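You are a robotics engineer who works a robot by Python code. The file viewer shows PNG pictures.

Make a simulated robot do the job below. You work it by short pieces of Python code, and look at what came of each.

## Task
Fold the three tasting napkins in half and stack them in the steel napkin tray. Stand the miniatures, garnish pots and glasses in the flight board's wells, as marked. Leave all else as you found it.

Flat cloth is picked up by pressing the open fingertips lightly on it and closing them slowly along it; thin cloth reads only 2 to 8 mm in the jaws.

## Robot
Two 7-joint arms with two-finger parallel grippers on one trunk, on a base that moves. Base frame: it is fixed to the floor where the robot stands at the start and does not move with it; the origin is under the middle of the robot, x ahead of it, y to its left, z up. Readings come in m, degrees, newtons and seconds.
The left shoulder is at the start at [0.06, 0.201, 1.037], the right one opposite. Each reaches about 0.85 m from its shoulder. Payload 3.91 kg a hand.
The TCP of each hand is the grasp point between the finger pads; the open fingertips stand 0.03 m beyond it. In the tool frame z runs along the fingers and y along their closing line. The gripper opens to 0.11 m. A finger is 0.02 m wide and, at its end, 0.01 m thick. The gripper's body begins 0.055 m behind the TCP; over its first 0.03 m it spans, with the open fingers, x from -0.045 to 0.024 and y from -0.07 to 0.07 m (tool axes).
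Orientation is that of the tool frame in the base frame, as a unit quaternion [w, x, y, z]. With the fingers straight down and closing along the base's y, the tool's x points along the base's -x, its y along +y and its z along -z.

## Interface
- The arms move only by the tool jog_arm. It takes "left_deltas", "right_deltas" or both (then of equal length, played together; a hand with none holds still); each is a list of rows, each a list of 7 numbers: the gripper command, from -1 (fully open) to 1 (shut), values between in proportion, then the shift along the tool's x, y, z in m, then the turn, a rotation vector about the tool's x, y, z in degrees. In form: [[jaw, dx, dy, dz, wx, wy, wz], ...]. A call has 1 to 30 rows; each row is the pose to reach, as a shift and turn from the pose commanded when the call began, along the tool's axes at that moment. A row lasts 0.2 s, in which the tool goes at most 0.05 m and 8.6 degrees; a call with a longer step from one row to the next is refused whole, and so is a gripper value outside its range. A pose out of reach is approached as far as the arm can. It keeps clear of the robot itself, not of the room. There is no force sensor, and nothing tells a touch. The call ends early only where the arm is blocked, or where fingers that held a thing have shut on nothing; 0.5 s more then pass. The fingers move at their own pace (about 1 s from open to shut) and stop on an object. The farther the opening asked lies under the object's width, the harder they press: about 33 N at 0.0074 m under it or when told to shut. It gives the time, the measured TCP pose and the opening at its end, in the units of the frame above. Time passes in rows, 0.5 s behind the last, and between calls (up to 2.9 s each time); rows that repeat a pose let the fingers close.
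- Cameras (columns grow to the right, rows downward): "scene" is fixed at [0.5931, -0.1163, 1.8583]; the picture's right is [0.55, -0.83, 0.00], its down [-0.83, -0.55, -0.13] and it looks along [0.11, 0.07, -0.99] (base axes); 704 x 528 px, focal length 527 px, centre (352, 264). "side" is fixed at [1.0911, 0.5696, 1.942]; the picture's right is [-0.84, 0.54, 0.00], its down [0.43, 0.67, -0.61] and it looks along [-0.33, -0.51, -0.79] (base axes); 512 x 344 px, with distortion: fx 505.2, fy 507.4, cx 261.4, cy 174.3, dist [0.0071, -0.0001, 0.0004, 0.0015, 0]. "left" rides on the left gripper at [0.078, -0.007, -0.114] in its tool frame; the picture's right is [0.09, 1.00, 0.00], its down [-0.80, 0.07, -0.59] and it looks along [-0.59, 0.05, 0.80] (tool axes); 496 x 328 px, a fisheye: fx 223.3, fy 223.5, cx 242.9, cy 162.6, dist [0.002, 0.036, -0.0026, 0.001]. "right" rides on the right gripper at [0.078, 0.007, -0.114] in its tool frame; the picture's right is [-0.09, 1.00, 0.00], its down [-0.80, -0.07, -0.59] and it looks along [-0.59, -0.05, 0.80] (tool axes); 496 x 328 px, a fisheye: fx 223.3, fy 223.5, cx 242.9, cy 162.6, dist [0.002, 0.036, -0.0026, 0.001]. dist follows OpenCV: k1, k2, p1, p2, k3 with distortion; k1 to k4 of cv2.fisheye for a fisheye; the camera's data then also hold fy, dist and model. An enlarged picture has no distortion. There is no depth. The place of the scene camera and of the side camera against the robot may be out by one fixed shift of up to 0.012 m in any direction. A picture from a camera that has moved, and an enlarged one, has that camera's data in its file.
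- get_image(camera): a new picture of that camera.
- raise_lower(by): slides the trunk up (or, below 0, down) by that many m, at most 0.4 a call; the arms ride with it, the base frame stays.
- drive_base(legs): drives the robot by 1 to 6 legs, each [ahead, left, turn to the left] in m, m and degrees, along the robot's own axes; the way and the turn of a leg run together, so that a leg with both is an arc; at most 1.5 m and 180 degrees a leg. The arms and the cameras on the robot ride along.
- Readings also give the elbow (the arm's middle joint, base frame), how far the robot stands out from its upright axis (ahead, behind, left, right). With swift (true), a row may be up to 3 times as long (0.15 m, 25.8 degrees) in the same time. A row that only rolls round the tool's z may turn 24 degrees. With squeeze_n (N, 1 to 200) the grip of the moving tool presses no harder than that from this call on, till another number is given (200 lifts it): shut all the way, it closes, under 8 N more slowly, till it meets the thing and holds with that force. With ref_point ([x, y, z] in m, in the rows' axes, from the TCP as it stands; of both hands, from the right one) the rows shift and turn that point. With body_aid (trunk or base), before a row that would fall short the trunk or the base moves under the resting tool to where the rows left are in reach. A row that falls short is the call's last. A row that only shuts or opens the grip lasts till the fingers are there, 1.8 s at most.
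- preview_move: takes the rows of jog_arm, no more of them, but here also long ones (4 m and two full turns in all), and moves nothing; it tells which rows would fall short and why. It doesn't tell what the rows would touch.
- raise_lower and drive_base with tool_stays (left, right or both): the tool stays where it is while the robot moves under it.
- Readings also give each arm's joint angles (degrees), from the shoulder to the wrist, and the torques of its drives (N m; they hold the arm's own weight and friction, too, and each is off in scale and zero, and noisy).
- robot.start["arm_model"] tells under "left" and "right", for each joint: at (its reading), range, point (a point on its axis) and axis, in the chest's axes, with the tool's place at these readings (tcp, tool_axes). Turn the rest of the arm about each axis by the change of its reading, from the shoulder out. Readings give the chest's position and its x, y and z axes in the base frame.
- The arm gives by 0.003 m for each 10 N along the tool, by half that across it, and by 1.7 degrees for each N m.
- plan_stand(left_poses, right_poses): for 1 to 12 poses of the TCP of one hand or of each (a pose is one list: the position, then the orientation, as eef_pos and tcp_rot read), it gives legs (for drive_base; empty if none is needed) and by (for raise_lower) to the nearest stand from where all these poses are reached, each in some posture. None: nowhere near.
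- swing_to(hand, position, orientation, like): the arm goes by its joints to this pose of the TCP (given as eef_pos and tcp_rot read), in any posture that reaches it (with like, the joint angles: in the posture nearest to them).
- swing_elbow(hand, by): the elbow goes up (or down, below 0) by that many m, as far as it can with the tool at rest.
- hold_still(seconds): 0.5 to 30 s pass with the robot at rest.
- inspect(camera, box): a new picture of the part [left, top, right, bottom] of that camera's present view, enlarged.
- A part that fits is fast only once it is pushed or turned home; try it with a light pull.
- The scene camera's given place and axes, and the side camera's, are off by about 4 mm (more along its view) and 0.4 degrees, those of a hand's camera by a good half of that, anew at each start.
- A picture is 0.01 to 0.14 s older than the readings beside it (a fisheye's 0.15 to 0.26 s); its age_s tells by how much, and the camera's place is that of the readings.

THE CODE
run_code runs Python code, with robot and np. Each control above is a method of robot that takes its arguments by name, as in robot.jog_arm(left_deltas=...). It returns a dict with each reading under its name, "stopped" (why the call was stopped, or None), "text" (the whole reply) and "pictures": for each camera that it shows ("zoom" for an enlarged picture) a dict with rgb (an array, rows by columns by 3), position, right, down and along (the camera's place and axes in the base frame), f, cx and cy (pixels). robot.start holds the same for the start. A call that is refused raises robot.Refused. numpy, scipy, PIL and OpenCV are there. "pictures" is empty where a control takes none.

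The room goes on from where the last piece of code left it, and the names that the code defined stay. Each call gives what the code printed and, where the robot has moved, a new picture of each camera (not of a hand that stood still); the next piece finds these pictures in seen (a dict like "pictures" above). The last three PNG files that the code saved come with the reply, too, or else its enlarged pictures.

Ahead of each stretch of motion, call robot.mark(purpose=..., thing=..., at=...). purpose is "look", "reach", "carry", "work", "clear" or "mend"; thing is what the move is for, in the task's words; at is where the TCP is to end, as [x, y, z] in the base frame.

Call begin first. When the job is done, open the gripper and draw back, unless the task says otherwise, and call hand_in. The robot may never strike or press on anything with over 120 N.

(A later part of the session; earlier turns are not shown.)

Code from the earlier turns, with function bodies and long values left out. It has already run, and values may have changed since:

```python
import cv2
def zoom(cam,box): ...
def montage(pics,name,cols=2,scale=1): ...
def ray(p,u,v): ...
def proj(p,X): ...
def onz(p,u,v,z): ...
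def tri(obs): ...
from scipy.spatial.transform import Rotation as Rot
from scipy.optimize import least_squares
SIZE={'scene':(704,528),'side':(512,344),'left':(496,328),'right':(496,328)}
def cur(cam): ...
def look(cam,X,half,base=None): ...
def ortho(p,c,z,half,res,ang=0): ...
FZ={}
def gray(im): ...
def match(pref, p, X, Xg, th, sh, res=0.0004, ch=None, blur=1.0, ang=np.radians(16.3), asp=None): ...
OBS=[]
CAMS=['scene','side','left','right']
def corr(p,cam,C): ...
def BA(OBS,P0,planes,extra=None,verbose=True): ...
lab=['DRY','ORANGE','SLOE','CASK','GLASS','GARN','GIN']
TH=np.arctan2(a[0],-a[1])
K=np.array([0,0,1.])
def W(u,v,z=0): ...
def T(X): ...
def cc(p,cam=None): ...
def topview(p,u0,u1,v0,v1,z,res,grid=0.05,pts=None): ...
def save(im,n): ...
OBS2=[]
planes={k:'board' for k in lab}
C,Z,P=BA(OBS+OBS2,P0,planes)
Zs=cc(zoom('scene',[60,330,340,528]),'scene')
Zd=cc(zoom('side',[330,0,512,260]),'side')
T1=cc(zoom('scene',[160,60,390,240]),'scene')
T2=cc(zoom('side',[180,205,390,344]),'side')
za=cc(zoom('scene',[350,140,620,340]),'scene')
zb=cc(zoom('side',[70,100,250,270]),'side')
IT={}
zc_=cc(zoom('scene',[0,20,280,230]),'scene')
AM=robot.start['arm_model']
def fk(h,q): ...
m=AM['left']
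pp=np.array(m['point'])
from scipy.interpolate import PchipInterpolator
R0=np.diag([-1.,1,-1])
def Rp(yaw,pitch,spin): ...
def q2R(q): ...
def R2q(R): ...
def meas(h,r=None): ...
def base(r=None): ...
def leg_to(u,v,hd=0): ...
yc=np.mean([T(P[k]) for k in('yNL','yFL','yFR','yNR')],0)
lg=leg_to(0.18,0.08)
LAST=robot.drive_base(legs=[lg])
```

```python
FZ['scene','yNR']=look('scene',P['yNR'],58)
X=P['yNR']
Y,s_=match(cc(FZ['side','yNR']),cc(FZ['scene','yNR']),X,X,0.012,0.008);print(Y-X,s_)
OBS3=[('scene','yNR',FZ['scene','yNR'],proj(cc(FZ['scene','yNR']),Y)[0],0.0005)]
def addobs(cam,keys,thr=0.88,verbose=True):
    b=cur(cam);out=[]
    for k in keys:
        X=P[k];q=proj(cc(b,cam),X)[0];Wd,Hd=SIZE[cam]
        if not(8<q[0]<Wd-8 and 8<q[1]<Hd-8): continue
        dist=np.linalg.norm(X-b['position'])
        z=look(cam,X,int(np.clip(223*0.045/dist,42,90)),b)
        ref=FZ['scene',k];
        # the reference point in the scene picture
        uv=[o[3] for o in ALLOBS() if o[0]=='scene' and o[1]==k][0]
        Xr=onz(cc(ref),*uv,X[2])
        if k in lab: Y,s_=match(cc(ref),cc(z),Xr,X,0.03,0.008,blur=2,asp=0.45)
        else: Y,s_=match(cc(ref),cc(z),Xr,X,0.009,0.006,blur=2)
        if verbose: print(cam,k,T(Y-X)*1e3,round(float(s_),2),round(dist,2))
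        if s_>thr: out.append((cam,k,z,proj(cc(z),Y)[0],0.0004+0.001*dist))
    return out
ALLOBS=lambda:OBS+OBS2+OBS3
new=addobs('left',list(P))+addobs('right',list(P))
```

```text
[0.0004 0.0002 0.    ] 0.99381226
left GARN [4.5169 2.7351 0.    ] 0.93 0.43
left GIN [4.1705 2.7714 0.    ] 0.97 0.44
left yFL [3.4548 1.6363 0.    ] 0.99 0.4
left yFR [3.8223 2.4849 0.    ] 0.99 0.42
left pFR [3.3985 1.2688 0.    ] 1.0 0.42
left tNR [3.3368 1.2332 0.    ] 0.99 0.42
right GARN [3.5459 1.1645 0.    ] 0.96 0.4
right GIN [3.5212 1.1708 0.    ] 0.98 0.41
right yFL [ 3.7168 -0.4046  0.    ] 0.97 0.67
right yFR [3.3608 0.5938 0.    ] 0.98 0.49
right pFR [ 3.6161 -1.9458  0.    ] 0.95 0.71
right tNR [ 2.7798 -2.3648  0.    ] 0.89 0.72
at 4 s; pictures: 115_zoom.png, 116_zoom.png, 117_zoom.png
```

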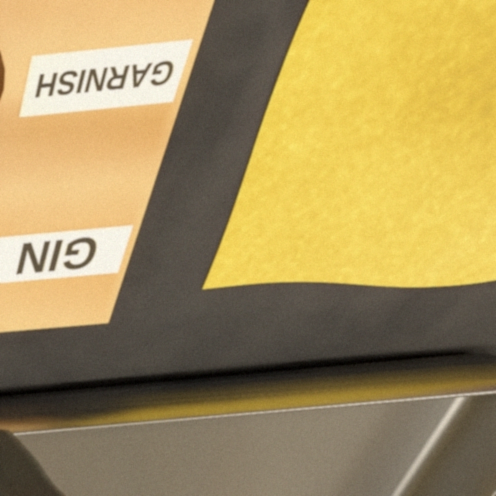

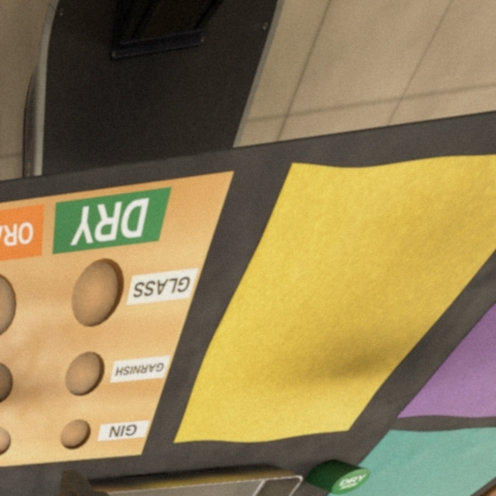

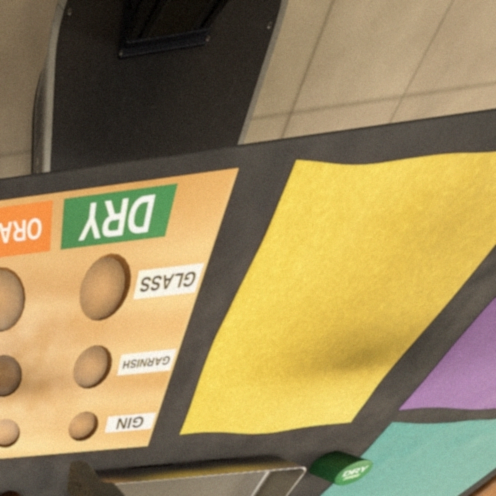

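```python
OBS3+=new
C,Z,P=BA(ALLOBS(),P,planes)
ZC=Z['cloth']
Sy=cc(look('scene',P['yNL']/2+P['yFR']/2,120))
Lp=zoom('left',[290,0,480,190]);Lp['cam']='left'
save(topview(Sy,0.40,0.70,-0.07,0.23,ZC,0.0003,grid=0.025),'a.png')
save(topview(cc(Lp),0.39,0.96,0.22,0.55,ZC,0.0005,grid=0.025),'b.png')
```

```text
cost 21.951465768874385 n 215
scene [ 0.7265 -0.6351  2.0936] [0.3101 0.0769 0.3169]
side [ 0.3654  0.3762 -2.754 ] [ 0.1911 -0.1972  0.1454]
left [ 3.9625  1.3351 -4.2797] [ 0.0703 -0.1406  0.0372]
right [-0.9314 -1.8696  2.5958] [ 0.3052 -0.009   0.0019]
shift [10.0319  5.04   -0.8591] {'board': np.float64(0.8834019512289626), 'cloth': np.float64(0.8591080560582381)} {'board': np.float64(0.0020156576866913944), 'cloth': np.float64(0.0021413543191097883)}
DRY [ 0.4882 -0.0724  0.8834] [0.0016 0.0012 0.002 ]
ORANGE [ 0.5182 -0.1784  0.8834] [0.0017 0.0013 0.002 ]
SLOE [ 0.5483 -0.2839  0.8834] [0.0018 0.0014 0.002 ]
CASK [ 0.5784 -0.3923  0.8834] [0.0019 0.0015 0.002 ]
GLASS [0.5179 0.0028 0.8834] [0.0016 0.0012 0.002 ]
GARN [0.5876 0.023  0.8834] [0.0016 0.0012 0.002 ]
GIN [0.6569 0.043  0.8834] [0.0017 0.0013 0.002 ]
yNL [0.3517 0.323  0.8591] [0.0014 0.0012 0.0021]
yFL [0.5981 0.3858 0.8591] [0.0016 0.0013 0.0021]
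yFR [0.6627 0.1436 0.8591] [0.0017 0.0013 0.0021]
yNR [0.4165 0.0806 0.8591] [0.0015 0.0011 0.0021]
pNR [0.3246 0.3736 0.8591] [0.0014 0.0012 0.0021]
pFR [0.5707 0.4364 0.8591] [0.0016 0.0013 0.0021]
tNR [0.586  0.4481 0.8591] [0.0016 0.0013 0.0022]
at 4 s; pictures: a.png, b.png
```

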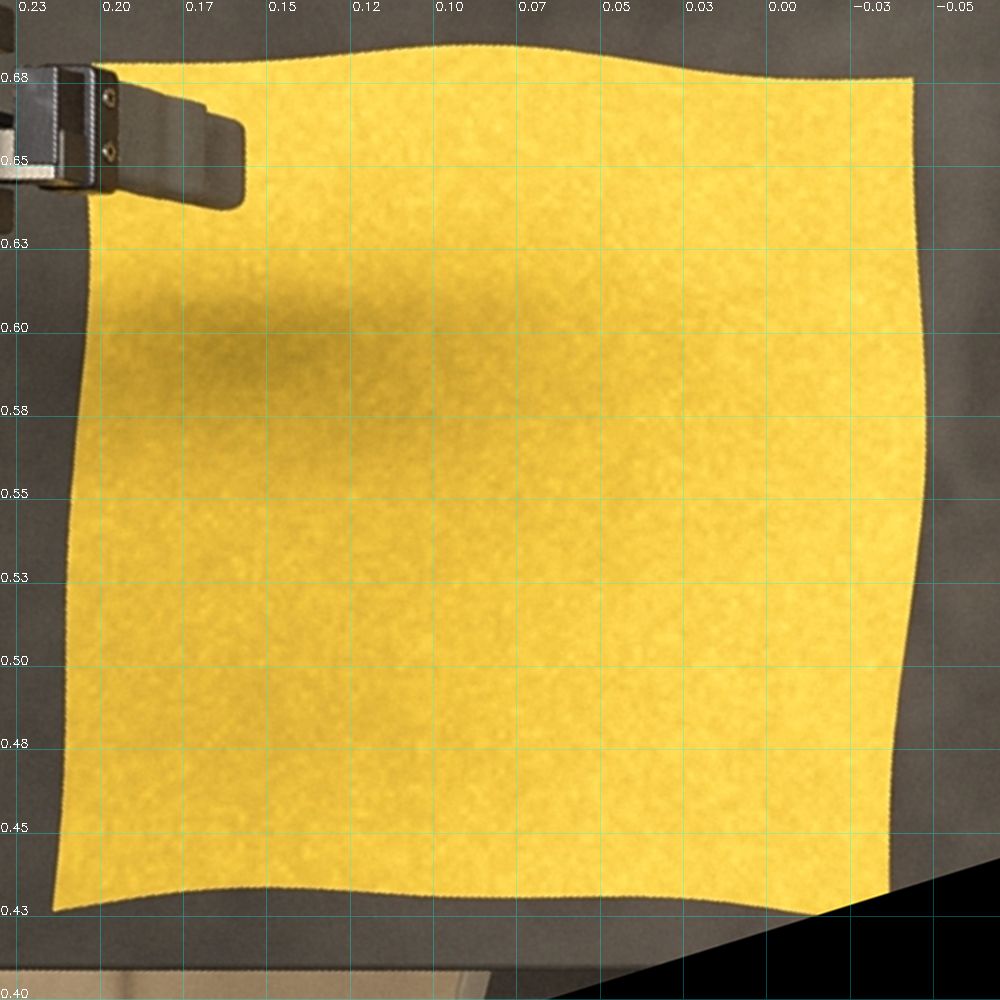

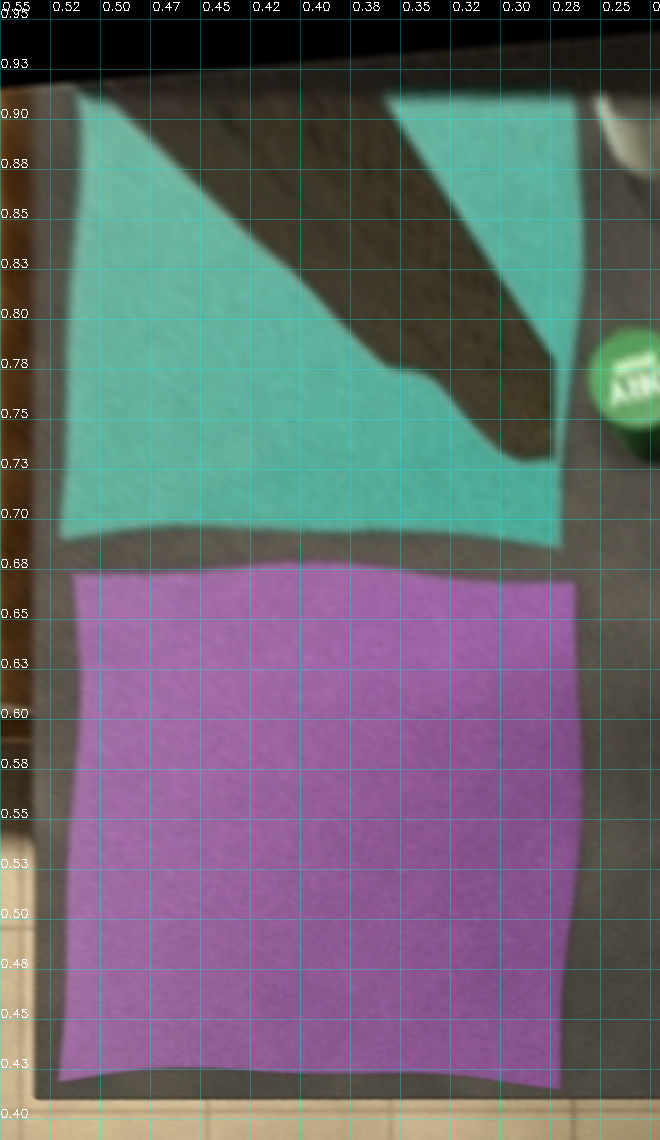

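```python
STAND=1
def axes(p):
    M=np.array([p['right'],p['down'],p['along']]).T
    A,_,Bt=np.linalg.svd(M);return A@Bt
def prep(o,stand):
    cam,k,p,uv=o[:4];sg=o[4] if len(o)>4 else (0.0004 if cam in('scene','side') else 0.0008)
    oo,d=ray(p,*uv);M=axes(p)
    return dict(cam=cam,k=k,o=oo,M=M,d=M.T@d,sg=sg,stand=stand if cam in('left','right') else 0,pose=(cam,)+tuple(np.round(oo,3)))
OB=[prep(o,0) for o in OBS+OBS2+OBS3[:1]]+[prep(o,1) for o in OBS3[1:]]
STC={0:np.zeros(3),1:W(0.18,0.08)}
TOOLOBS=[]
def standT(s,C):
    if s==0 or ('st',s) not in C: return np.eye(3),np.zeros(3)
    a=C['st',s];R=Rot.from_euler('z',a[2]).as_matrix()
    return R,STC[s]-R@STC[s]+np.array([a[0],a[1],0])
def BA2(verbose=True,extra=None):
    global C,Z,P
    names=sorted({o['k'] for o in OB});pl=sorted(set(planes.values()))
    sts=sorted({o['stand'] for o in OB}-{0});poses=sorted({o['pose'] for o in OB if o['cam'] in('left','right')})
    i0=27;i1=i0+len(pl);i2=i1+3*len(sts);i3=i2+6*len(poses)
    ci=np.array([CAMS.index(o['cam']) for o in OB]);ki=np.array([names.index(o['k']) for o in OB])
    si=np.array([0 if o['stand']==0 else 1+sts.index(o['stand']) for o in OB]);pi=np.array([1+poses.index(o['pose']) if o['pose'] in poses else 0 for o in OB])
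    Ms=np.array([o['M'] for o in OB]);ds=np.array([o['d'] for o in OB]);os_=np.array([o['o'] for o in OB]);sg=np.array([o['sg'] for o in OB]);sc_=np.array([STC[o['stand']] for o in OB])
    def unpack(x):
        C={c:(x[6*i:6*i+3],x[6*i+3:6*i+6]) for i,c in enumerate(CAMS)};C['shift']=x[24:27]
        for i,s in enumerate(sts): C['st',s]=x[i1+3*i:i1+3*i+3]
        return C,{n:x[i0+i] for i,n in enumerate(pl)},{n:x[i3+3*i:i3+3*i+3] for i,n in enumerate(names)}
    def res(x):
        C,Z,P=unpack(x);r=[]
        cp=x[:24].reshape(4,6);kk=np.array([1,1,.55,.55])[:,None]
        r.append((cp/(kk*np.array([.0023,.0023,.004]+[np.radians(.27)]*3))).ravel());r.append(x[24:27]/.006)
        st=np.vstack([np.zeros(3),x[i1:i2].reshape(-1,3)]);po=np.vstack([np.zeros(6),x[i2:i3].reshape(-1,6)])
        r.append((st/[.004,.004,np.radians(.3)]).ravel());r.append((po/([.0005]*3+[np.radians(.08)]*3)).ravel())
        r.append([(P[n][2]-Z[pn])/.0002 for n,pn in planes.items() if n in P])
        d=ds+np.cross(cp[ci,3:],ds);d=np.einsum('nij,nj->ni',Ms,d);d=d+np.cross(po[pi,3:],d)
        o=os_+np.einsum('nij,nj->ni',Ms,cp[ci,:3])+(ci<2)[:,None]*x[24:27]+po[pi,:3]
        w=st[si,2:3]*K
        o=o+np.cross(w,o-sc_)+st[si]*[1,1,0];d=d+np.cross(w,d);d/=np.linalg.norm(d,axis=1)[:,None]
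        e=x[i3:].reshape(-1,3)[ki]-o
        r.append(((e-d*(e*d).sum(1)[:,None])/sg[:,None]).ravel())
        if extra: r.append(extra(C,Z,P))
        return np.concatenate(r)
    x0=np.concatenate([np.zeros(27),[Z.get(q,0.88) for q in pl],np.zeros(i3-i1)]+[P[n] for n in names])
    s=least_squares(res,x0,x_scale=1e-3,loss='soft_l1',f_scale=2.5)
    C,Z,Pn=unpack(s.x);P.update(Pn)
    Cs,Zs,Ps=unpack(np.sqrt(np.diag(np.linalg.inv(s.jac.T@s.jac))))
    if verbose:
        print('cost',round(s.cost,1),'obs',len(OB))
        for c in CAMS: print(c,C[c][0]*1e3,np.degrees(C[c][1]))
        print('shift',C['shift']*1e3,{k:(round(Z[k],4),round(Zs[k],4)) for k in Z})
        for q in sts: print('stand',q,T(C['st',q]*[1,1,0])[:2]*1e3,np.degrees(C['st',q][2]),Cs['st',q][:2]*1e3)
    return s
def cc(p,cam=None,stand=None):
    cam=cam or p['cam'];q=corr(p,cam,C)
    if cam in('left','right'):
        R,t=standT(p.get('stand',STAND) if stand is None else stand,C)
        q.update(position=R@q['position']+t,right=R@q['right'],down=R@q['down'],along=R@q['along'])
    return q
s=BA2()
for k in P: print(k,T(P[k]))
```

```text
cost 11.9 obs 58
scene [ 0.4903 -1.6074  3.2773] [0.4658 0.0741 0.2188]
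side [ 0.5248 -0.6667  1.6066] [ 0.2387 -0.2434  0.0257]
left [ 0.5603  1.1795 -4.2495] [-0.0308 -0.1022 -0.0183]
right [-0.5509 -1.1906  2.6544] [ 0.106   0.0226 -0.0772]
shift [ 5.5229  0.6398 -6.1343] {'board': (np.float64(0.886), np.float64(0.0021)), 'cloth': (np.float64(0.8624), np.float64(0.0022))}
stand 1 [-3.83   -1.5503] -0.04029832822921236 [1.1135 1.5118]
DRY [ 0.4484 -0.2064  0.886 ]
ORANGE [ 0.4483 -0.3154  0.886 ]
SLOE [ 0.4486 -0.4241  0.886 ]
CASK [ 0.4479 -0.5356  0.886 ]
GLASS [ 0.497  -0.1425  0.886 ]
GARN [ 0.5689 -0.1422  0.886 ]
GIN [ 0.6404 -0.1419  0.886 ]
yNL [0.4253 0.2074 0.8624]
yFL [0.6771 0.2008 0.8624]
yFR [ 0.6731 -0.0476  0.8624]
yNR [ 0.4216 -0.041   0.8624]
pNR [0.4133 0.2629 0.8624]
pFR [0.6647 0.2565 0.8624]
tNR [0.6825 0.2635 0.8624]
at 4 s; pictures: none, as the robot has not moved
```

```python
CH=['u','v','z','yaw','pitch','spin','w']
ST={}
def true_pose(h,r=None):
    p,R=meas(h,r);Rs,t=standT(STAND,C);return Rs@p+t,Rs@R
def sync(h,yaw,pitch,spin,w):
    p,R=true_pose(h);t=T(p);ST[h]=dict(u=t[0],v=t[1],z=t[2],yaw=yaw,pitch=pitch,spin=spin,w=w);CMD[h]=(p,R)
CMD={}
def pose_of(s): return W(s['u'],s['v'],s['z']),Rp(s['yaw'],s['pitch'],s['spin'])
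def curve(s0,keys,n):
    out=[dict() for _ in range(n)]
    for c in CH:
        ts=[0];vs=[s0[c]]
        for t,d in keys:
            if c in d: ts.append(t);vs.append(d[c])
        if len(ts)==1: y=np.full(n,vs[0])
        elif c=='w': y=np.interp(np.arange(1,n+1),ts,vs)
        else:
            e=1e-3;f=PchipInterpolator([-1]+ts+[max(n,ts[-1])+1],[vs[0]]+vs+[vs[-1]]);y=f(np.arange(1,n+1))
        for i in range(n): out[i][c]=float(y[i])
    return out
def rows_of(h,tr):
    p0,Rc=CMD[h];rows=[];pp,Rr=p0,Rc;ms=ma=0
    for s in tr:
        p,R=pose_of(s)
        ms=max(ms,np.linalg.norm(p-pp));ma=max(ma,np.degrees(Rot.from_matrix(Rr.T@R).magnitude()));pp,Rr=p,R
        rows.append([float(np.clip(1-2*s['w']/0.11,-1,1))]+[float(x) for x in Rc.T@(p-p0)]+[float(x) for x in np.degrees(Rot.from_matrix(Rc.T@R).as_rotvec())])
    return rows,ms,ma
def report(hs=('left','right')):
    for h in hs:
        p,R=true_pose(h);pc,Rc=CMD[h]
        print(h,'TCP',T(p),'err mm',np.round(T(p-pc)*1e3,1),'rot err',np.round(np.degrees(T(Rot.from_matrix(R@Rc.T).as_rotvec())),2),'open',LAST[h+'_opening'],'q',LAST[h+'_joint angles'],'tau',LAST[h+'_joint torques'])
    print('stopped',LAST['stopped'],'clock',LAST['clock'],'chest z',LAST['chest position'][2])
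def go(preview=False,quiet=False,trs=None,**kw):
    global LAST
    hk={h:kw.pop(h) for h in('left','right') if h in kw}
    if trs is None:
        n=int(round(max(k[-1][0] for k in hk.values())))
        trs={h:curve(ST[h],k,n) for h,k in hk.items()}
    args={}
    for h,tr in trs.items():
        rows,ms,ma=rows_of(h,tr);args[h+'_deltas']=rows
        if preview or ms>0.05 or ma>8.6: print(h,'rows',len(rows),'max step',round(ms,4),round(ma,2))
    if preview:
        print(robot.preview_move(**args)['text']);return trs
    LAST=robot.jog_arm(**args,**kw)
    for h,tr in trs.items(): ST[h]=dict(tr[-1]);CMD[h]=pose_of(tr[-1])
    if LAST['stopped']: print(LAST['text'])
    if not quiet: report(list(trs))
    return trs
sync('left',0,0,0,0.11);sync('right',0,0,0,0.11);print(ST)
ZC=Z['cloth']
kl=[(3,dict(z=ST['left']['z']-0.01)),(13,dict(u=.553,v=.178,w=.046)),(16,dict(spin=-90)),(18,dict(z=ZC+.03+.02))]
kr=[(3,dict(z=ST['right']['z']-0.01)),(14,dict(u=.549,v=-.024,w=.046)),(16,dict(spin=90)),(18,dict(z=ZC+.03+.02))]
tr=go(preview=True,left=kl,right=kr)
for s in tr['right']: print(np.round([s[c] for c in CH],3))
```

```text
{'left': {'u': np.float64(0.6202173405351984), 'v': np.float64(0.1169183985930263), 'z': np.float64(1.1213999999999997), 'yaw': 0, 'pitch': 0, 'spin': 0, 'w': 0.11}, 'right': {'u': np.float64(0.6024273049476484), 'v': np.float64(-0.34472562512415966), 'z': np.float64(1.1163999999999998), 'yaw': 0, 'pitch': 0, 'spin': 0, 'w': 0.11}}
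left rows 18 max step 0.0205 8.39
right rows 18 max step 0.0384 8.39
every row is in reach
[ 0.602 -0.34   1.115  0.     0.     1.011  0.105]
[ 0.599 -0.327  1.111  0.     0.     3.867  0.101]
[ 0.596 -0.307  1.106  0.     0.     8.306  0.096]
[ 0.592 -0.281  1.1    0.     0.    14.062  0.092]
[ 0.587 -0.251  1.09   0.     0.    20.874  0.087]
[ 0.581 -0.218  1.077  0.     0.    28.477  0.083]
[ 0.576 -0.184  1.062  0.     0.    36.606  0.078]
[ 0.57  -0.15   1.046  0.     0.    45.     0.073]
[ 0.565 -0.118  1.028  0.     0.    53.394  0.069]
[ 0.56  -0.088  1.01   0.     0.    61.523  0.064]
[ 0.555 -0.062  0.992  0.     0.    69.126  0.06 ]
[ 0.552 -0.042  0.974  0.     0.    75.938  0.055]
[ 0.55  -0.029  0.958  0.     0.    81.694  0.051]
[ 0.549 -0.024  0.943  0.     0.    86.133  0.046]
[ 0.549 -0.024  0.93   0.     0.    88.989  0.046]
[ 0.549 -0.024  0.921  0.     0.    90.     0.046]
[ 0.549 -0.024  0.915  0.     0.    90.     0.046]
[ 0.549 -0.024  0.912  0.     0.    90.     0.046]
at 4 s; pictures: scene, side
```

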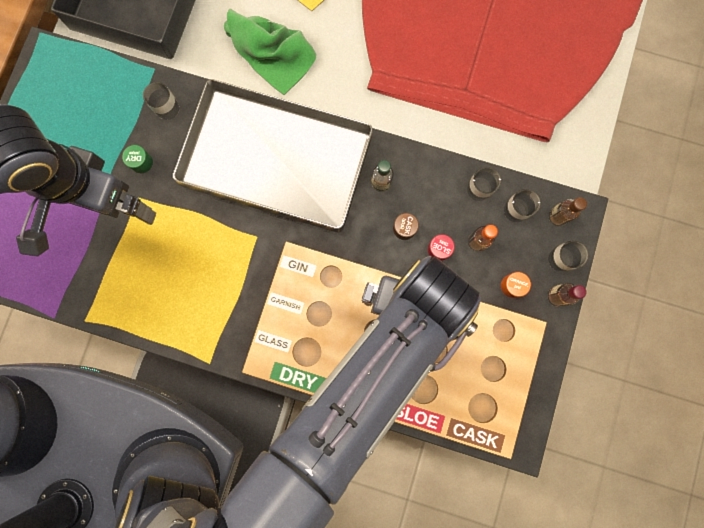

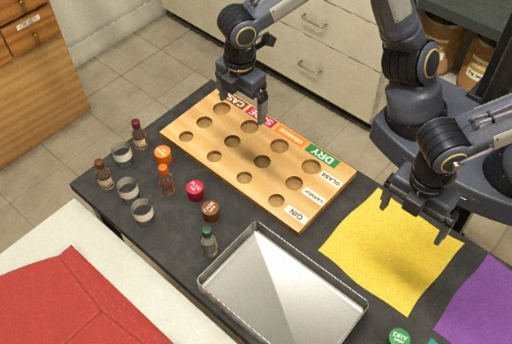

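```python
robot.mark(purpose='reach',thing='yellow tasting napkin',at=list(W(.553,.178,ZC+.03)))
_=go(left=kl,right=kr)
```

```text
left TCP [0.5521 0.1783 0.913 ] err mm [-0.9  0.3  0.6] rot err [ 0.02  0.16 -0.13] open 0.0456 q [-14.8, 41.9, 2.3, 118.8, -41.6, 32.2, -35.3] tau [-3.69, -13.58, 1.59, -2.51, -0.07, 0.0, -0.07]
right TCP [ 0.5473 -0.0239  0.9124] err mm [-1.7  0.1 -0. ] rot err [-0.11 -0.23  0.12] open 0.046 q [-20.2, 41.3, -5.0, 120.2, -35.3, 28.7, -41.5] tau [-4.81, -11.51, -0.16, -2.8, -0.15, 0.0, -0.05]
stopped None clock 8.0 chest z 1.1265
at 8 s; pictures: scene, right, left, side
```

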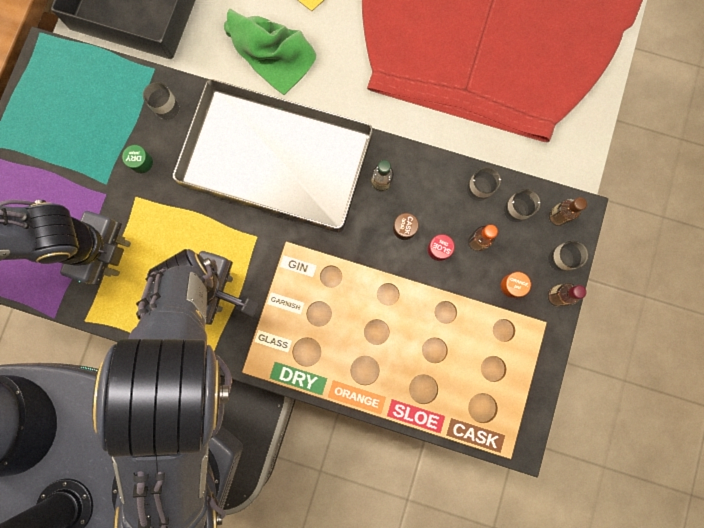

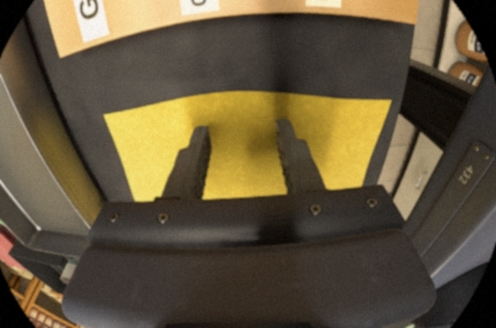

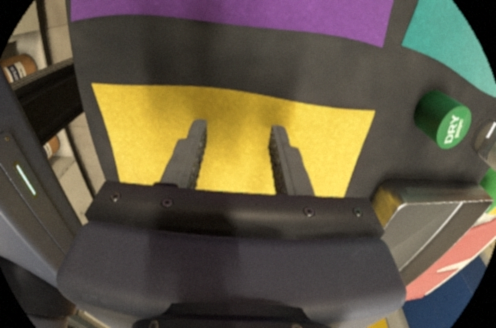

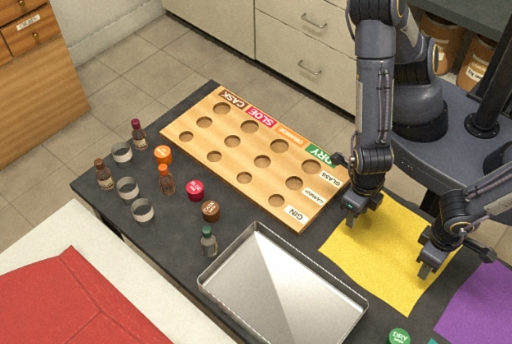

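```python
REFUV={o[1]:o[3] for o in ALLOBS() if o[0]=='scene'}
def addobs(cam,keys,thr=0.9,verbose=True,sh=0.007):
    b=cur(cam);out=[]
    for k in keys:
        X=P[k];q=proj(cc(b,cam),X)[0];Wd,Hd=SIZE[cam]
        if not(8<q[0]<Wd-8 and 8<q[1]<Hd-8): continue
        dist=np.linalg.norm(X-b['position'])
        z=look(cam,X,int(np.clip(223*0.04/dist,30,70)),b);z['stand']=STAND
        ref=FZ['scene',k];Xr=onz(cc(ref),*REFUV[k],X[2])
        if k in lab: Y,s_=match(cc(ref),cc(z),Xr,X,0.03,sh,blur=1.5,asp=0.45)
        elif k[0]=='w': Y,s_=match(cc(ref),cc(z),Xr,X,0.032,sh,blur=1.5)
        else: Y,s_=match(cc(ref),cc(z),Xr,X,0.009,sh,blur=1.5)
        if verbose: print(cam,k,np.round(T(Y-X)*1e3,1),round(float(s_),2),round(dist,2))
        if s_>thr: out.append(prep((cam,k,z,proj(cc(z),Y)[0],0.0003+0.001*dist),STAND))
    return out
new=addobs('left',['yNL','yFL','pNR','pFR','tNR'])+addobs('right',['yNR','yFR','GIN','GARN','GLASS'])
OB+=new;s=BA2()
for k in P: print(k,T(P[k]))
zl=zoom('left',[150,60,340,200]);zr=zoom('right',[150,60,340,200]);montage([zl,zr],'a.png',2,1.4)
```

```text
left yNL [-7.  1.  0.] 0.97 0.21
left yFL [-7.  1.  0.] 0.97 0.22
left pNR [-6.1  0.9  0. ] 0.93 0.21
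left pFR [-7.  1.  0.] 0.97 0.2
left tNR [-7.  1.  0.] 0.97 0.21
right yNR [-3.6  2.9  0. ] 1.0 0.21
right yFR [-1.1  3.   0. ] 0.98 0.22
cost 18.3 obs 65
scene [ 0.8433 -1.1991  2.7064] [ 0.4088 -0.0002  0.1769]
side [ 0.8332 -0.2409 -0.6168] [ 0.2052 -0.2078 -0.0378]
left [ 3.0537  0.7697 -6.6629] [ 0.0556 -0.0303 -0.0414]
right [-0.4506 -1.9651  1.8565] [ 0.1745  0.173  -0.1046]
shift [ 5.8123  2.801  -2.7397] {'board': (np.float64(0.8863), np.float64(0.0016)), 'cloth': (np.float64(0.8629), np.float64(0.0016))}
stand 1 [-1.7176  0.3237] -0.10140190514266674 [0.8378 1.1381]
DRY [ 0.4472 -0.2039  0.8863]
ORANGE [ 0.4473 -0.3133  0.8864]
SLOE [ 0.4476 -0.4224  0.8863]
CASK [ 0.447  -0.5342  0.8863]
GLASS [ 0.496  -0.1398  0.8863]
GARN [ 0.5682 -0.1394  0.8863]
GIN [ 0.6399 -0.139   0.8863]
yNL [0.4235 0.2115 0.863 ]
yFL [0.6764 0.205  0.8629]
yFR [ 0.6727 -0.0443  0.8629]
yNR [ 0.42   -0.0379  0.8629]
pNR [0.4115 0.2674 0.8629]
pFR [0.6639 0.2609 0.8629]
tNR [0.6818 0.268  0.8629]
at 8 s; pictures: a.png
```

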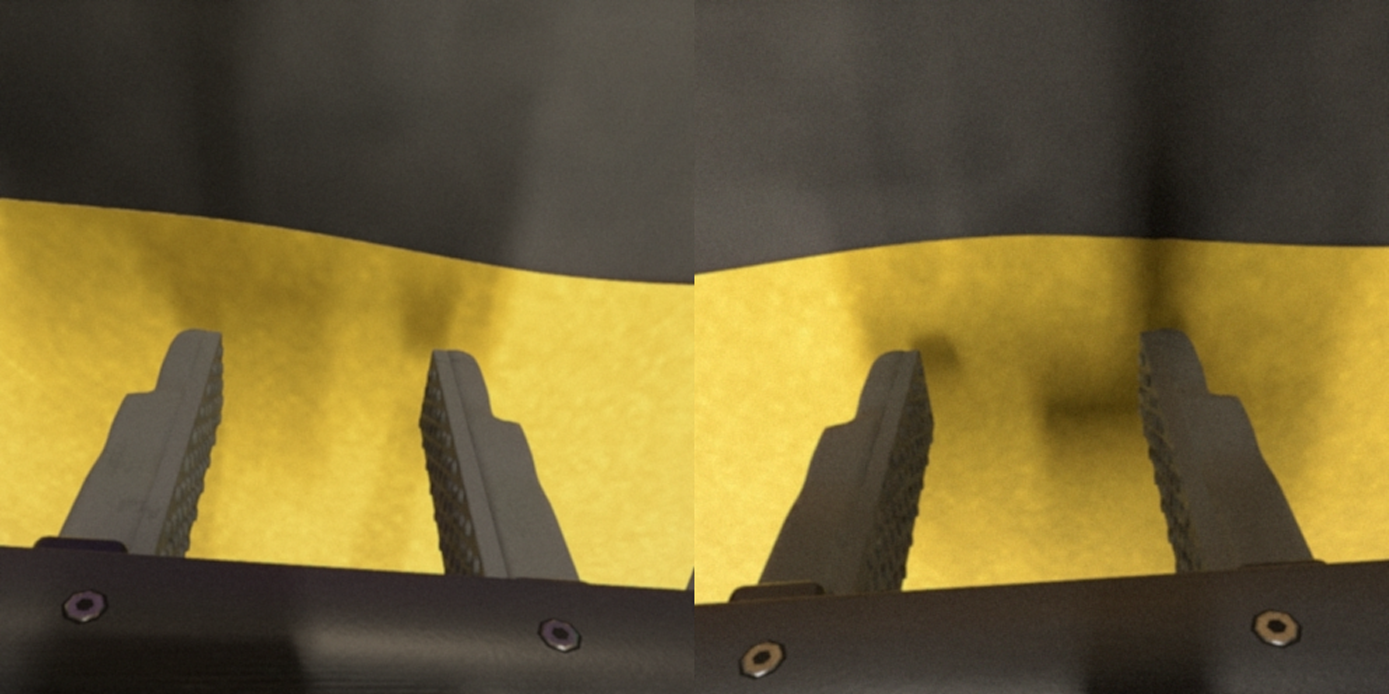

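```python
OB=OB[:-len(new)]
new=addobs('left',['yNL','yFL','pNR','pFR','tNR'],sh=0.012)+addobs('right',['yNR','yFR'],sh=0.012)
OB+=new
TIPOBS=[]
def addtip(h,p,uv,Xt,r=None):
    pt,Rt=meas(h,r);o,d=ray(p,*uv);M=axes(p)
    TIPOBS.append((h,Rt.T@(o-pt),Rt.T@M,M.T@d,np.array(Xt)))
addtip('left',zl,(219/1.4,333/1.4),[.01,-.023,.03]);addtip('left',zl,(434/1.4,351/1.4),[.01,.023,.03])
addtip('right',zr,((917-694.4)/1.4,351/1.4),[.01,-.023,.03]);addtip('right',zr,((1141-694.4)/1.4,331/1.4),[.01,.023,.03])
def tipres(C,Z=None,P=None,raw=False):
    r=[]
    for h,o,M,d,X in TIPOBS:
        t,w=C[h];dd=M@(d+np.cross(w,d));dd/=np.linalg.norm(dd);e=X-(o+M@t);e=e-dd*(e@dd)
        r+=list(e*1e3 if raw else e/np.array([.001,.0003,.001]))
    return np.array(r)
print(tipres({h:(np.zeros(3),np.zeros(3)) for h in('left','right')},raw=True).reshape(-1,3))
s=BA2(extra=tipres);print(tipres(C,raw=True).reshape(-1,3))
for k in P: print(k,T(P[k]))
report()
```

```text
left yNL [-2.   0.2  0. ] 1.0 0.21
left yFL [-1.5  0.2  0. ] 0.99 0.21
left pNR [-0.5  0.2  0. ] 0.93 0.21
left pFR [-1.4  0.2  0. ] 0.99 0.2
left tNR [-1.2  0.2  0. ] 0.98 0.21
right yNR [-0.7 -0.   0. ] 1.0 0.22
right yFR [ 0.1 -0.1  0. ] 0.98 0.22
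[[ 1.5652  3.8042  1.2846]
 [ 2.1566  2.6703  0.5368]
 [ 2.7858  2.4868  1.931 ]
 [ 2.564  -1.351   1.4174]]
cost 38.9 obs 65
scene [ 0.7424 -1.4336  3.5882] [0.4149 0.0292 0.1607]
side [ 0.9076 -0.1159  0.9427] [ 0.2121 -0.2324 -0.0455]
left [ 3.5765 -1.5174 -1.3082] [ 0.1837 -0.0407 -0.0568]
right [-0.2789 -4.4249  7.3738] [ 0.2743  0.2161 -0.1246]
shift [ 5.6119  3.3793 -8.6657] {'board': (np.float64(0.8807), np.float64(0.0011)), 'cloth': (np.float64(0.8574), np.float64(0.001))}
stand 1 [-1.3555  0.2386] -0.11447844086347912 [0.8367 1.1099]
[[-0.4925  0.7863 -0.1318]
 [-0.358  -0.634  -0.0513]
 [-0.352   0.7113 -0.0146]
 [-0.8022 -0.6876 -0.301 ]]
DRY [ 0.4478 -0.2037  0.8807]
ORANGE [ 0.4479 -0.313   0.8807]
SLOE [ 0.4483 -0.4219  0.8807]
CASK [ 0.4477 -0.5337  0.8807]
GLASS [ 0.4966 -0.1396  0.8807]
GARN [ 0.5686 -0.1392  0.8807]
GIN [ 0.6403 -0.1389  0.8807]
yNL [0.424  0.2111 0.8574]
yFL [0.6766 0.2047 0.8574]
yFR [ 0.6729 -0.0442  0.8573]
yNR [ 0.4207 -0.0379  0.8574]
pNR [0.4122 0.2668 0.8574]
pFR [0.6642 0.2605 0.8573]
tNR [0.6821 0.2675 0.8573]
left TCP [0.5547 0.1796 0.913 ] err mm [1.7 1.6 0.6] rot err [ 0.02  0.16 -0.21] open 0.0456 q [-14.8, 41.9, 2.3, 118.8, -41.6, 32.2, -35.3] tau [-3.69, -13.58, 1.59, -2.51, -0.07, 0.0, -0.07]
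right TCP [ 0.5497 -0.0225  0.9124] err mm [ 0.7  1.5 -0. ] rot err [-0.11 -0.23  0.04] open 0.046 q [-20.2, 41.3, -5.0, 120.2, -35.3, 28.7, -41.5] tau [-4.81, -11.51, -0.16, -2.8, -0.15, 0.0, -0.05]
stopped None clock 8.0 chest z 1.1265
at 8 s; pictures: 141_zoom.png, 143_zoom.png, 144_zoom.png
```

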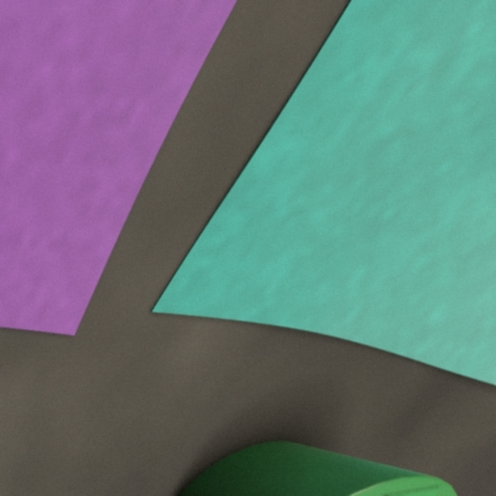

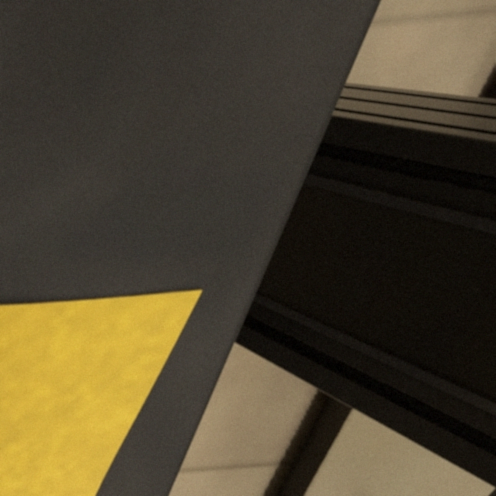

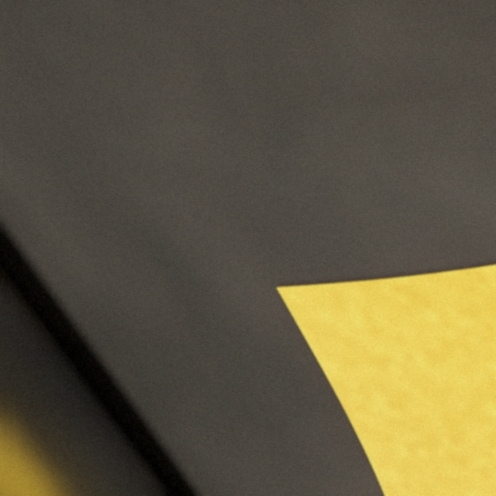

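```python
def tipres(C,Z=None,P=None,raw=False):
    E=[];sgn=[]
    for h,o,M,d,X in TIPOBS:
        t,w=C[h];dd=M@(d+np.cross(w,d));dd/=np.linalg.norm(dd);oo=o+M@t
        e=X-(oo+dd*(X[2]-oo[2])/dd[2]);E.append(e[:2]);sgn.append(np.sign(X[1]))
    E=np.array(E);sgn=np.array(sgn);dy=(E[:,1]*sgn).mean();dx=E[:,0].mean()
    E=E-np.stack([np.full(len(E),dx),dy*sgn],1)
    if raw: return E*1e3,dx*1e3,dy*1e3
    return np.concatenate([(E/0.0003).ravel(),[dx/.0015,(dy+.001)/.001]])
s=BA2(extra=tipres);print(tipres(C,raw=True))
for k in ('yNL','yFL','yNR','yFR'): print(k,T(P[k]))
for h,sp in(('left',-90),('right',90)): sync(h,0,0,sp,.046)
print(ST)
```

```text
cost 22.0 obs 65
scene [ 0.8479 -1.1936  2.8327] [0.4068 0.0022 0.1713]
side [ 0.8967 -0.2002 -0.6902] [ 0.2013 -0.2131 -0.0357]
left [ 3.591   0.3241 -6.3952] [ 0.0718 -0.0375 -0.0575]
right [-0.0462 -2.3104  2.3838] [ 0.2023  0.1801 -0.0974]
shift [ 5.6142  3.2991 -3.0504] {'board': (np.float64(0.8858), np.float64(0.0015)), 'cloth': (np.float64(0.8622), np.float64(0.0014))}
stand 1 [-1.526   0.5547] -0.09434943873577663 [0.826  1.0922]
(array([[-0.0836,  0.0094],
       [ 0.0998,  0.0354],
       [ 0.2831,  0.048 ],
       [-0.2993,  0.022 ]]), np.float64(0.8730408246195812), np.float64(-1.592823367715524))
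yNL [0.4233 0.2121 0.8623]
yFL [0.6763 0.2056 0.8622]
yNR [ 0.4199 -0.0375  0.8623]
yFR [ 0.6726 -0.0438  0.8622]
{'left': {'u': np.float64(0.5544957423381982), 'v': np.float64(0.1800979218654227), 'z': np.float64(0.9129999999999999), 'yaw': 0, 'pitch': 0, 'spin': -90, 'w': 0.046}, 'right': {'u': np.float64(0.549548784758682), 'v': np.float64(-0.02210303661575382), 'z': np.float64(0.9123999999999999), 'yaw': 0, 'pitch': 0, 'spin': 90, 'w': 0.046}}
at 8 s; pictures: none, as the robot has not moved
```

```python
def jac(h,q):
    J=[];p0=fk(h,q)[0]
    for i in range(7):
        qq=np.array(q,float);qq[i]+=0.01;J.append((fk(h,qq)[0]-p0)/np.radians(0.01))
    return np.array(J)
def dforce(h,r0,r1):
    J=jac(h,r1[h+'_joint angles']);dt=np.array(r1[h+'_joint torques'])-np.array(r0[h+'_joint torques'])
    return -np.linalg.lstsq(J,dt,rcond=None)[0]
r0=LAST
robot.mark(purpose='reach',thing='yellow tasting napkin',at=list(W(.5525,.182,.891)))
_=go(left=[(3,dict(u=.5525,v=.182)),(5,dict(z=.891))],right=[(3,dict(u=.548,v=-.021)),(5,dict(z=.891))])
for h in('left','right'): print(h,dforce(h,r0,LAST))
zl=zoom('left',[150,60,340,200]);zr=zoom('right',[150,60,340,200]);montage([zl,zr],'a.png',2,1.4)
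```

```text
left TCP [0.5521 0.1821 0.8912] err mm [-0.4  0.1  0.2] rot err [ 0.02  0.16 -0.19] open 0.0456 q [-15.4, 45.2, -0.2, 119.2, -44.1, 28.2, -33.2] tau [-4.47, -14.04, 1.42, -2.23, -0.06, -0.01, -0.01]
right TCP [ 0.5479 -0.0211  0.8915] err mm [-0.1 -0.1  0.5] rot err [-0.21  0.27  0.06] open 0.046 q [-20.4, 45.1, -6.5, 119.9, -36.5, 25.6, -40.1] tau [-4.89, -11.51, -0.61, -2.51, -0.2, -0.04, -0.05]
stopped None clock 9.4 chest z 1.1265
left [ 0.9903 -0.0319 -2.3762]
right [ 0.3292  0.6654 -0.2301]
at 9 s; pictures: scene, right, left, side, a.png
```

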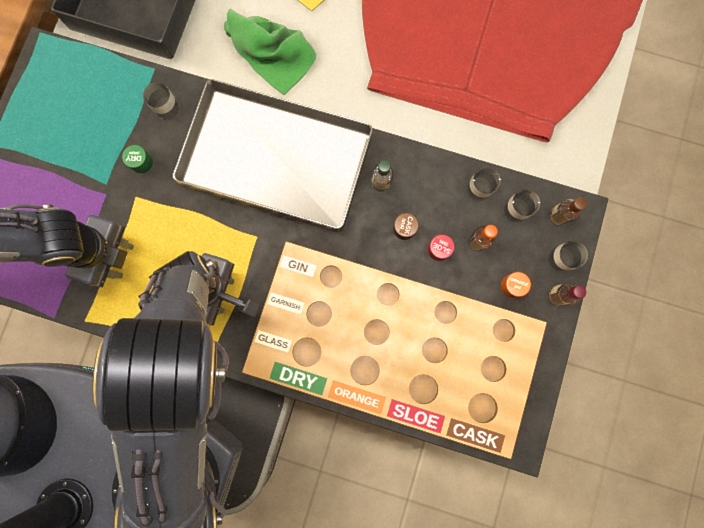

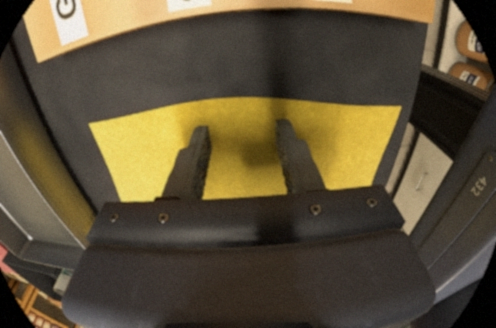

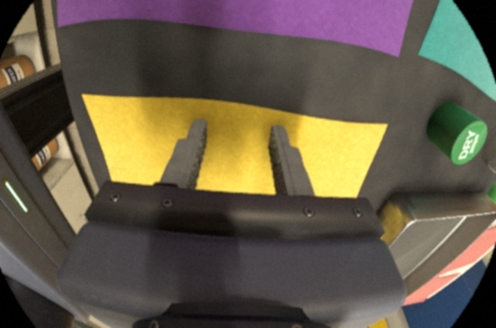

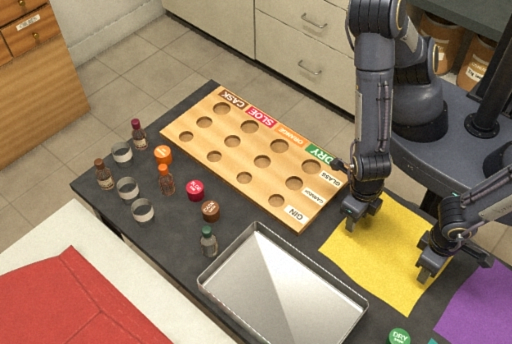

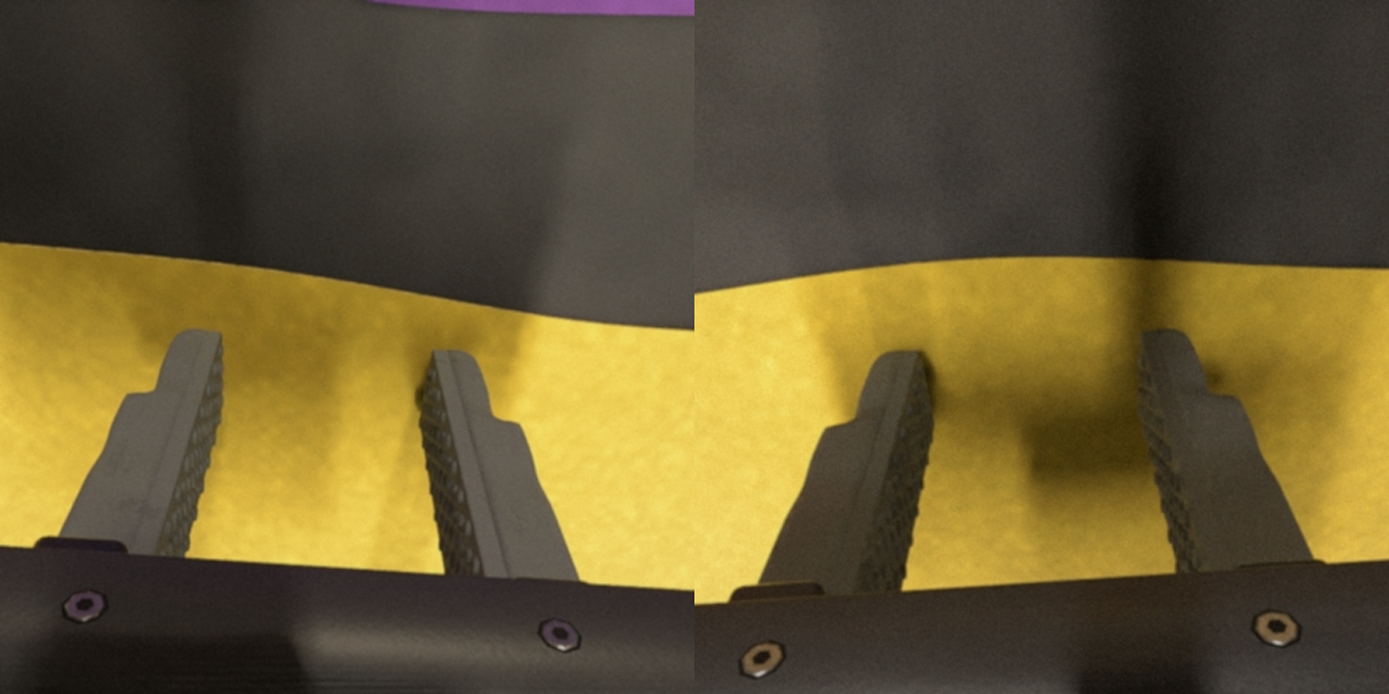

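```python
r1=LAST
_=go(left=[(2,dict(z=.888))],right=[(2,dict(z=.888))])
for h in('left','right'): print(h,dforce(h,r1,LAST))
```

```text
left TCP [0.5521 0.1821 0.8908] err mm [-0.4  0.1  2.8] rot err [ 0.09  0.07 -0.19] open 0.0456 q [-15.5, 45.5, -0.3, 119.0, -44.2, 28.2, -33.2] tau [-3.17, -10.83, 1.19, -2.59, -0.09, -0.39, -0.03]
right TCP [ 0.5477 -0.0209  0.8913] err mm [-0.3  0.1  3.3] rot err [-0.32  0.05 -0.03] open 0.046 q [-20.8, 45.2, -6.8, 119.9, -36.7, 25.2, -39.7] tau [-4.81, -8.82, -0.12, -2.13, -0.01, -0.35, -0.05]
stopped None clock 9.9 chest z 1.1268
left [-2.9347  1.715  12.4215]
right [-0.3435 -2.7936  8.7319]
at 10 s; pictures: scene, side
```

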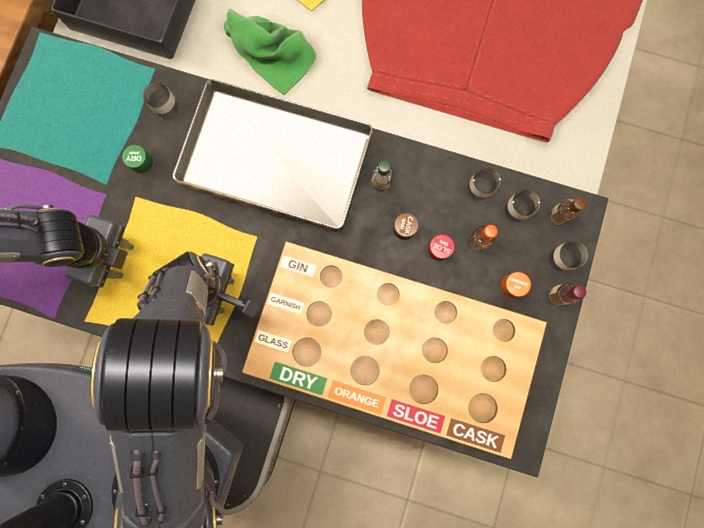

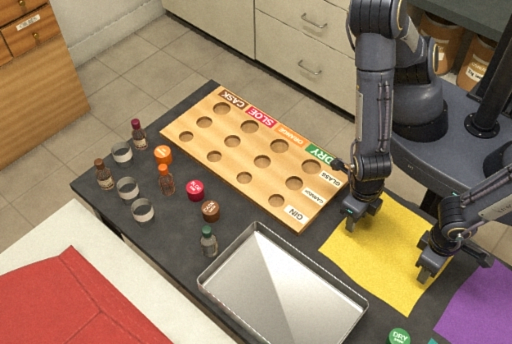

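```python
robot.mark(purpose='work',thing='yellow tasting napkin',at=list(W(.5525,.182,.891)))
k=[(1,dict(z=.8893)),(10,dict(w=0)),(12,dict(w=0))]
_=go(left=k,right=k)
for h in('left','right'): print(h,dforce(h,r1,LAST))
zl=zoom('left',[120,40,370,210]);zr=zoom('right',[120,40,370,210]);montage([zl,zr],'a.png',2,1.4)
save(cv2.resize(zoom('side',[310,170,490,330])['rgb'],None,fx=2,fy=2),'b.png')
```

```text
left TCP [0.5523 0.1811 0.8909] err mm [-0.2 -0.9  1.6] rot err [-0.21 -0.3   0.22] open 0.0016 q [-15.7, 45.3, -0.5, 119.3, -44.3, 27.6, -32.6] tau [-3.31, -12.09, 0.42, -1.82, -0.19, 0.28, -0.05]
right TCP [ 0.5484 -0.0205  0.8915] err mm [0.4 0.5 2.2] rot err [0.5  0.09 0.22] open 0.0021 q [-19.8, 45.0, -6.1, 119.9, -36.5, 25.1, -40.6] tau [-3.63, -10.49, -1.25, -2.48, -0.29, 0.14, -0.06]
stopped None clock 14.5 chest z 1.1265
left [-0.8074 -1.134   6.9568]
right [-1.1383  1.4072  4.4226]
at 15 s; pictures: scene, right, left, side, a.png, b.png
```

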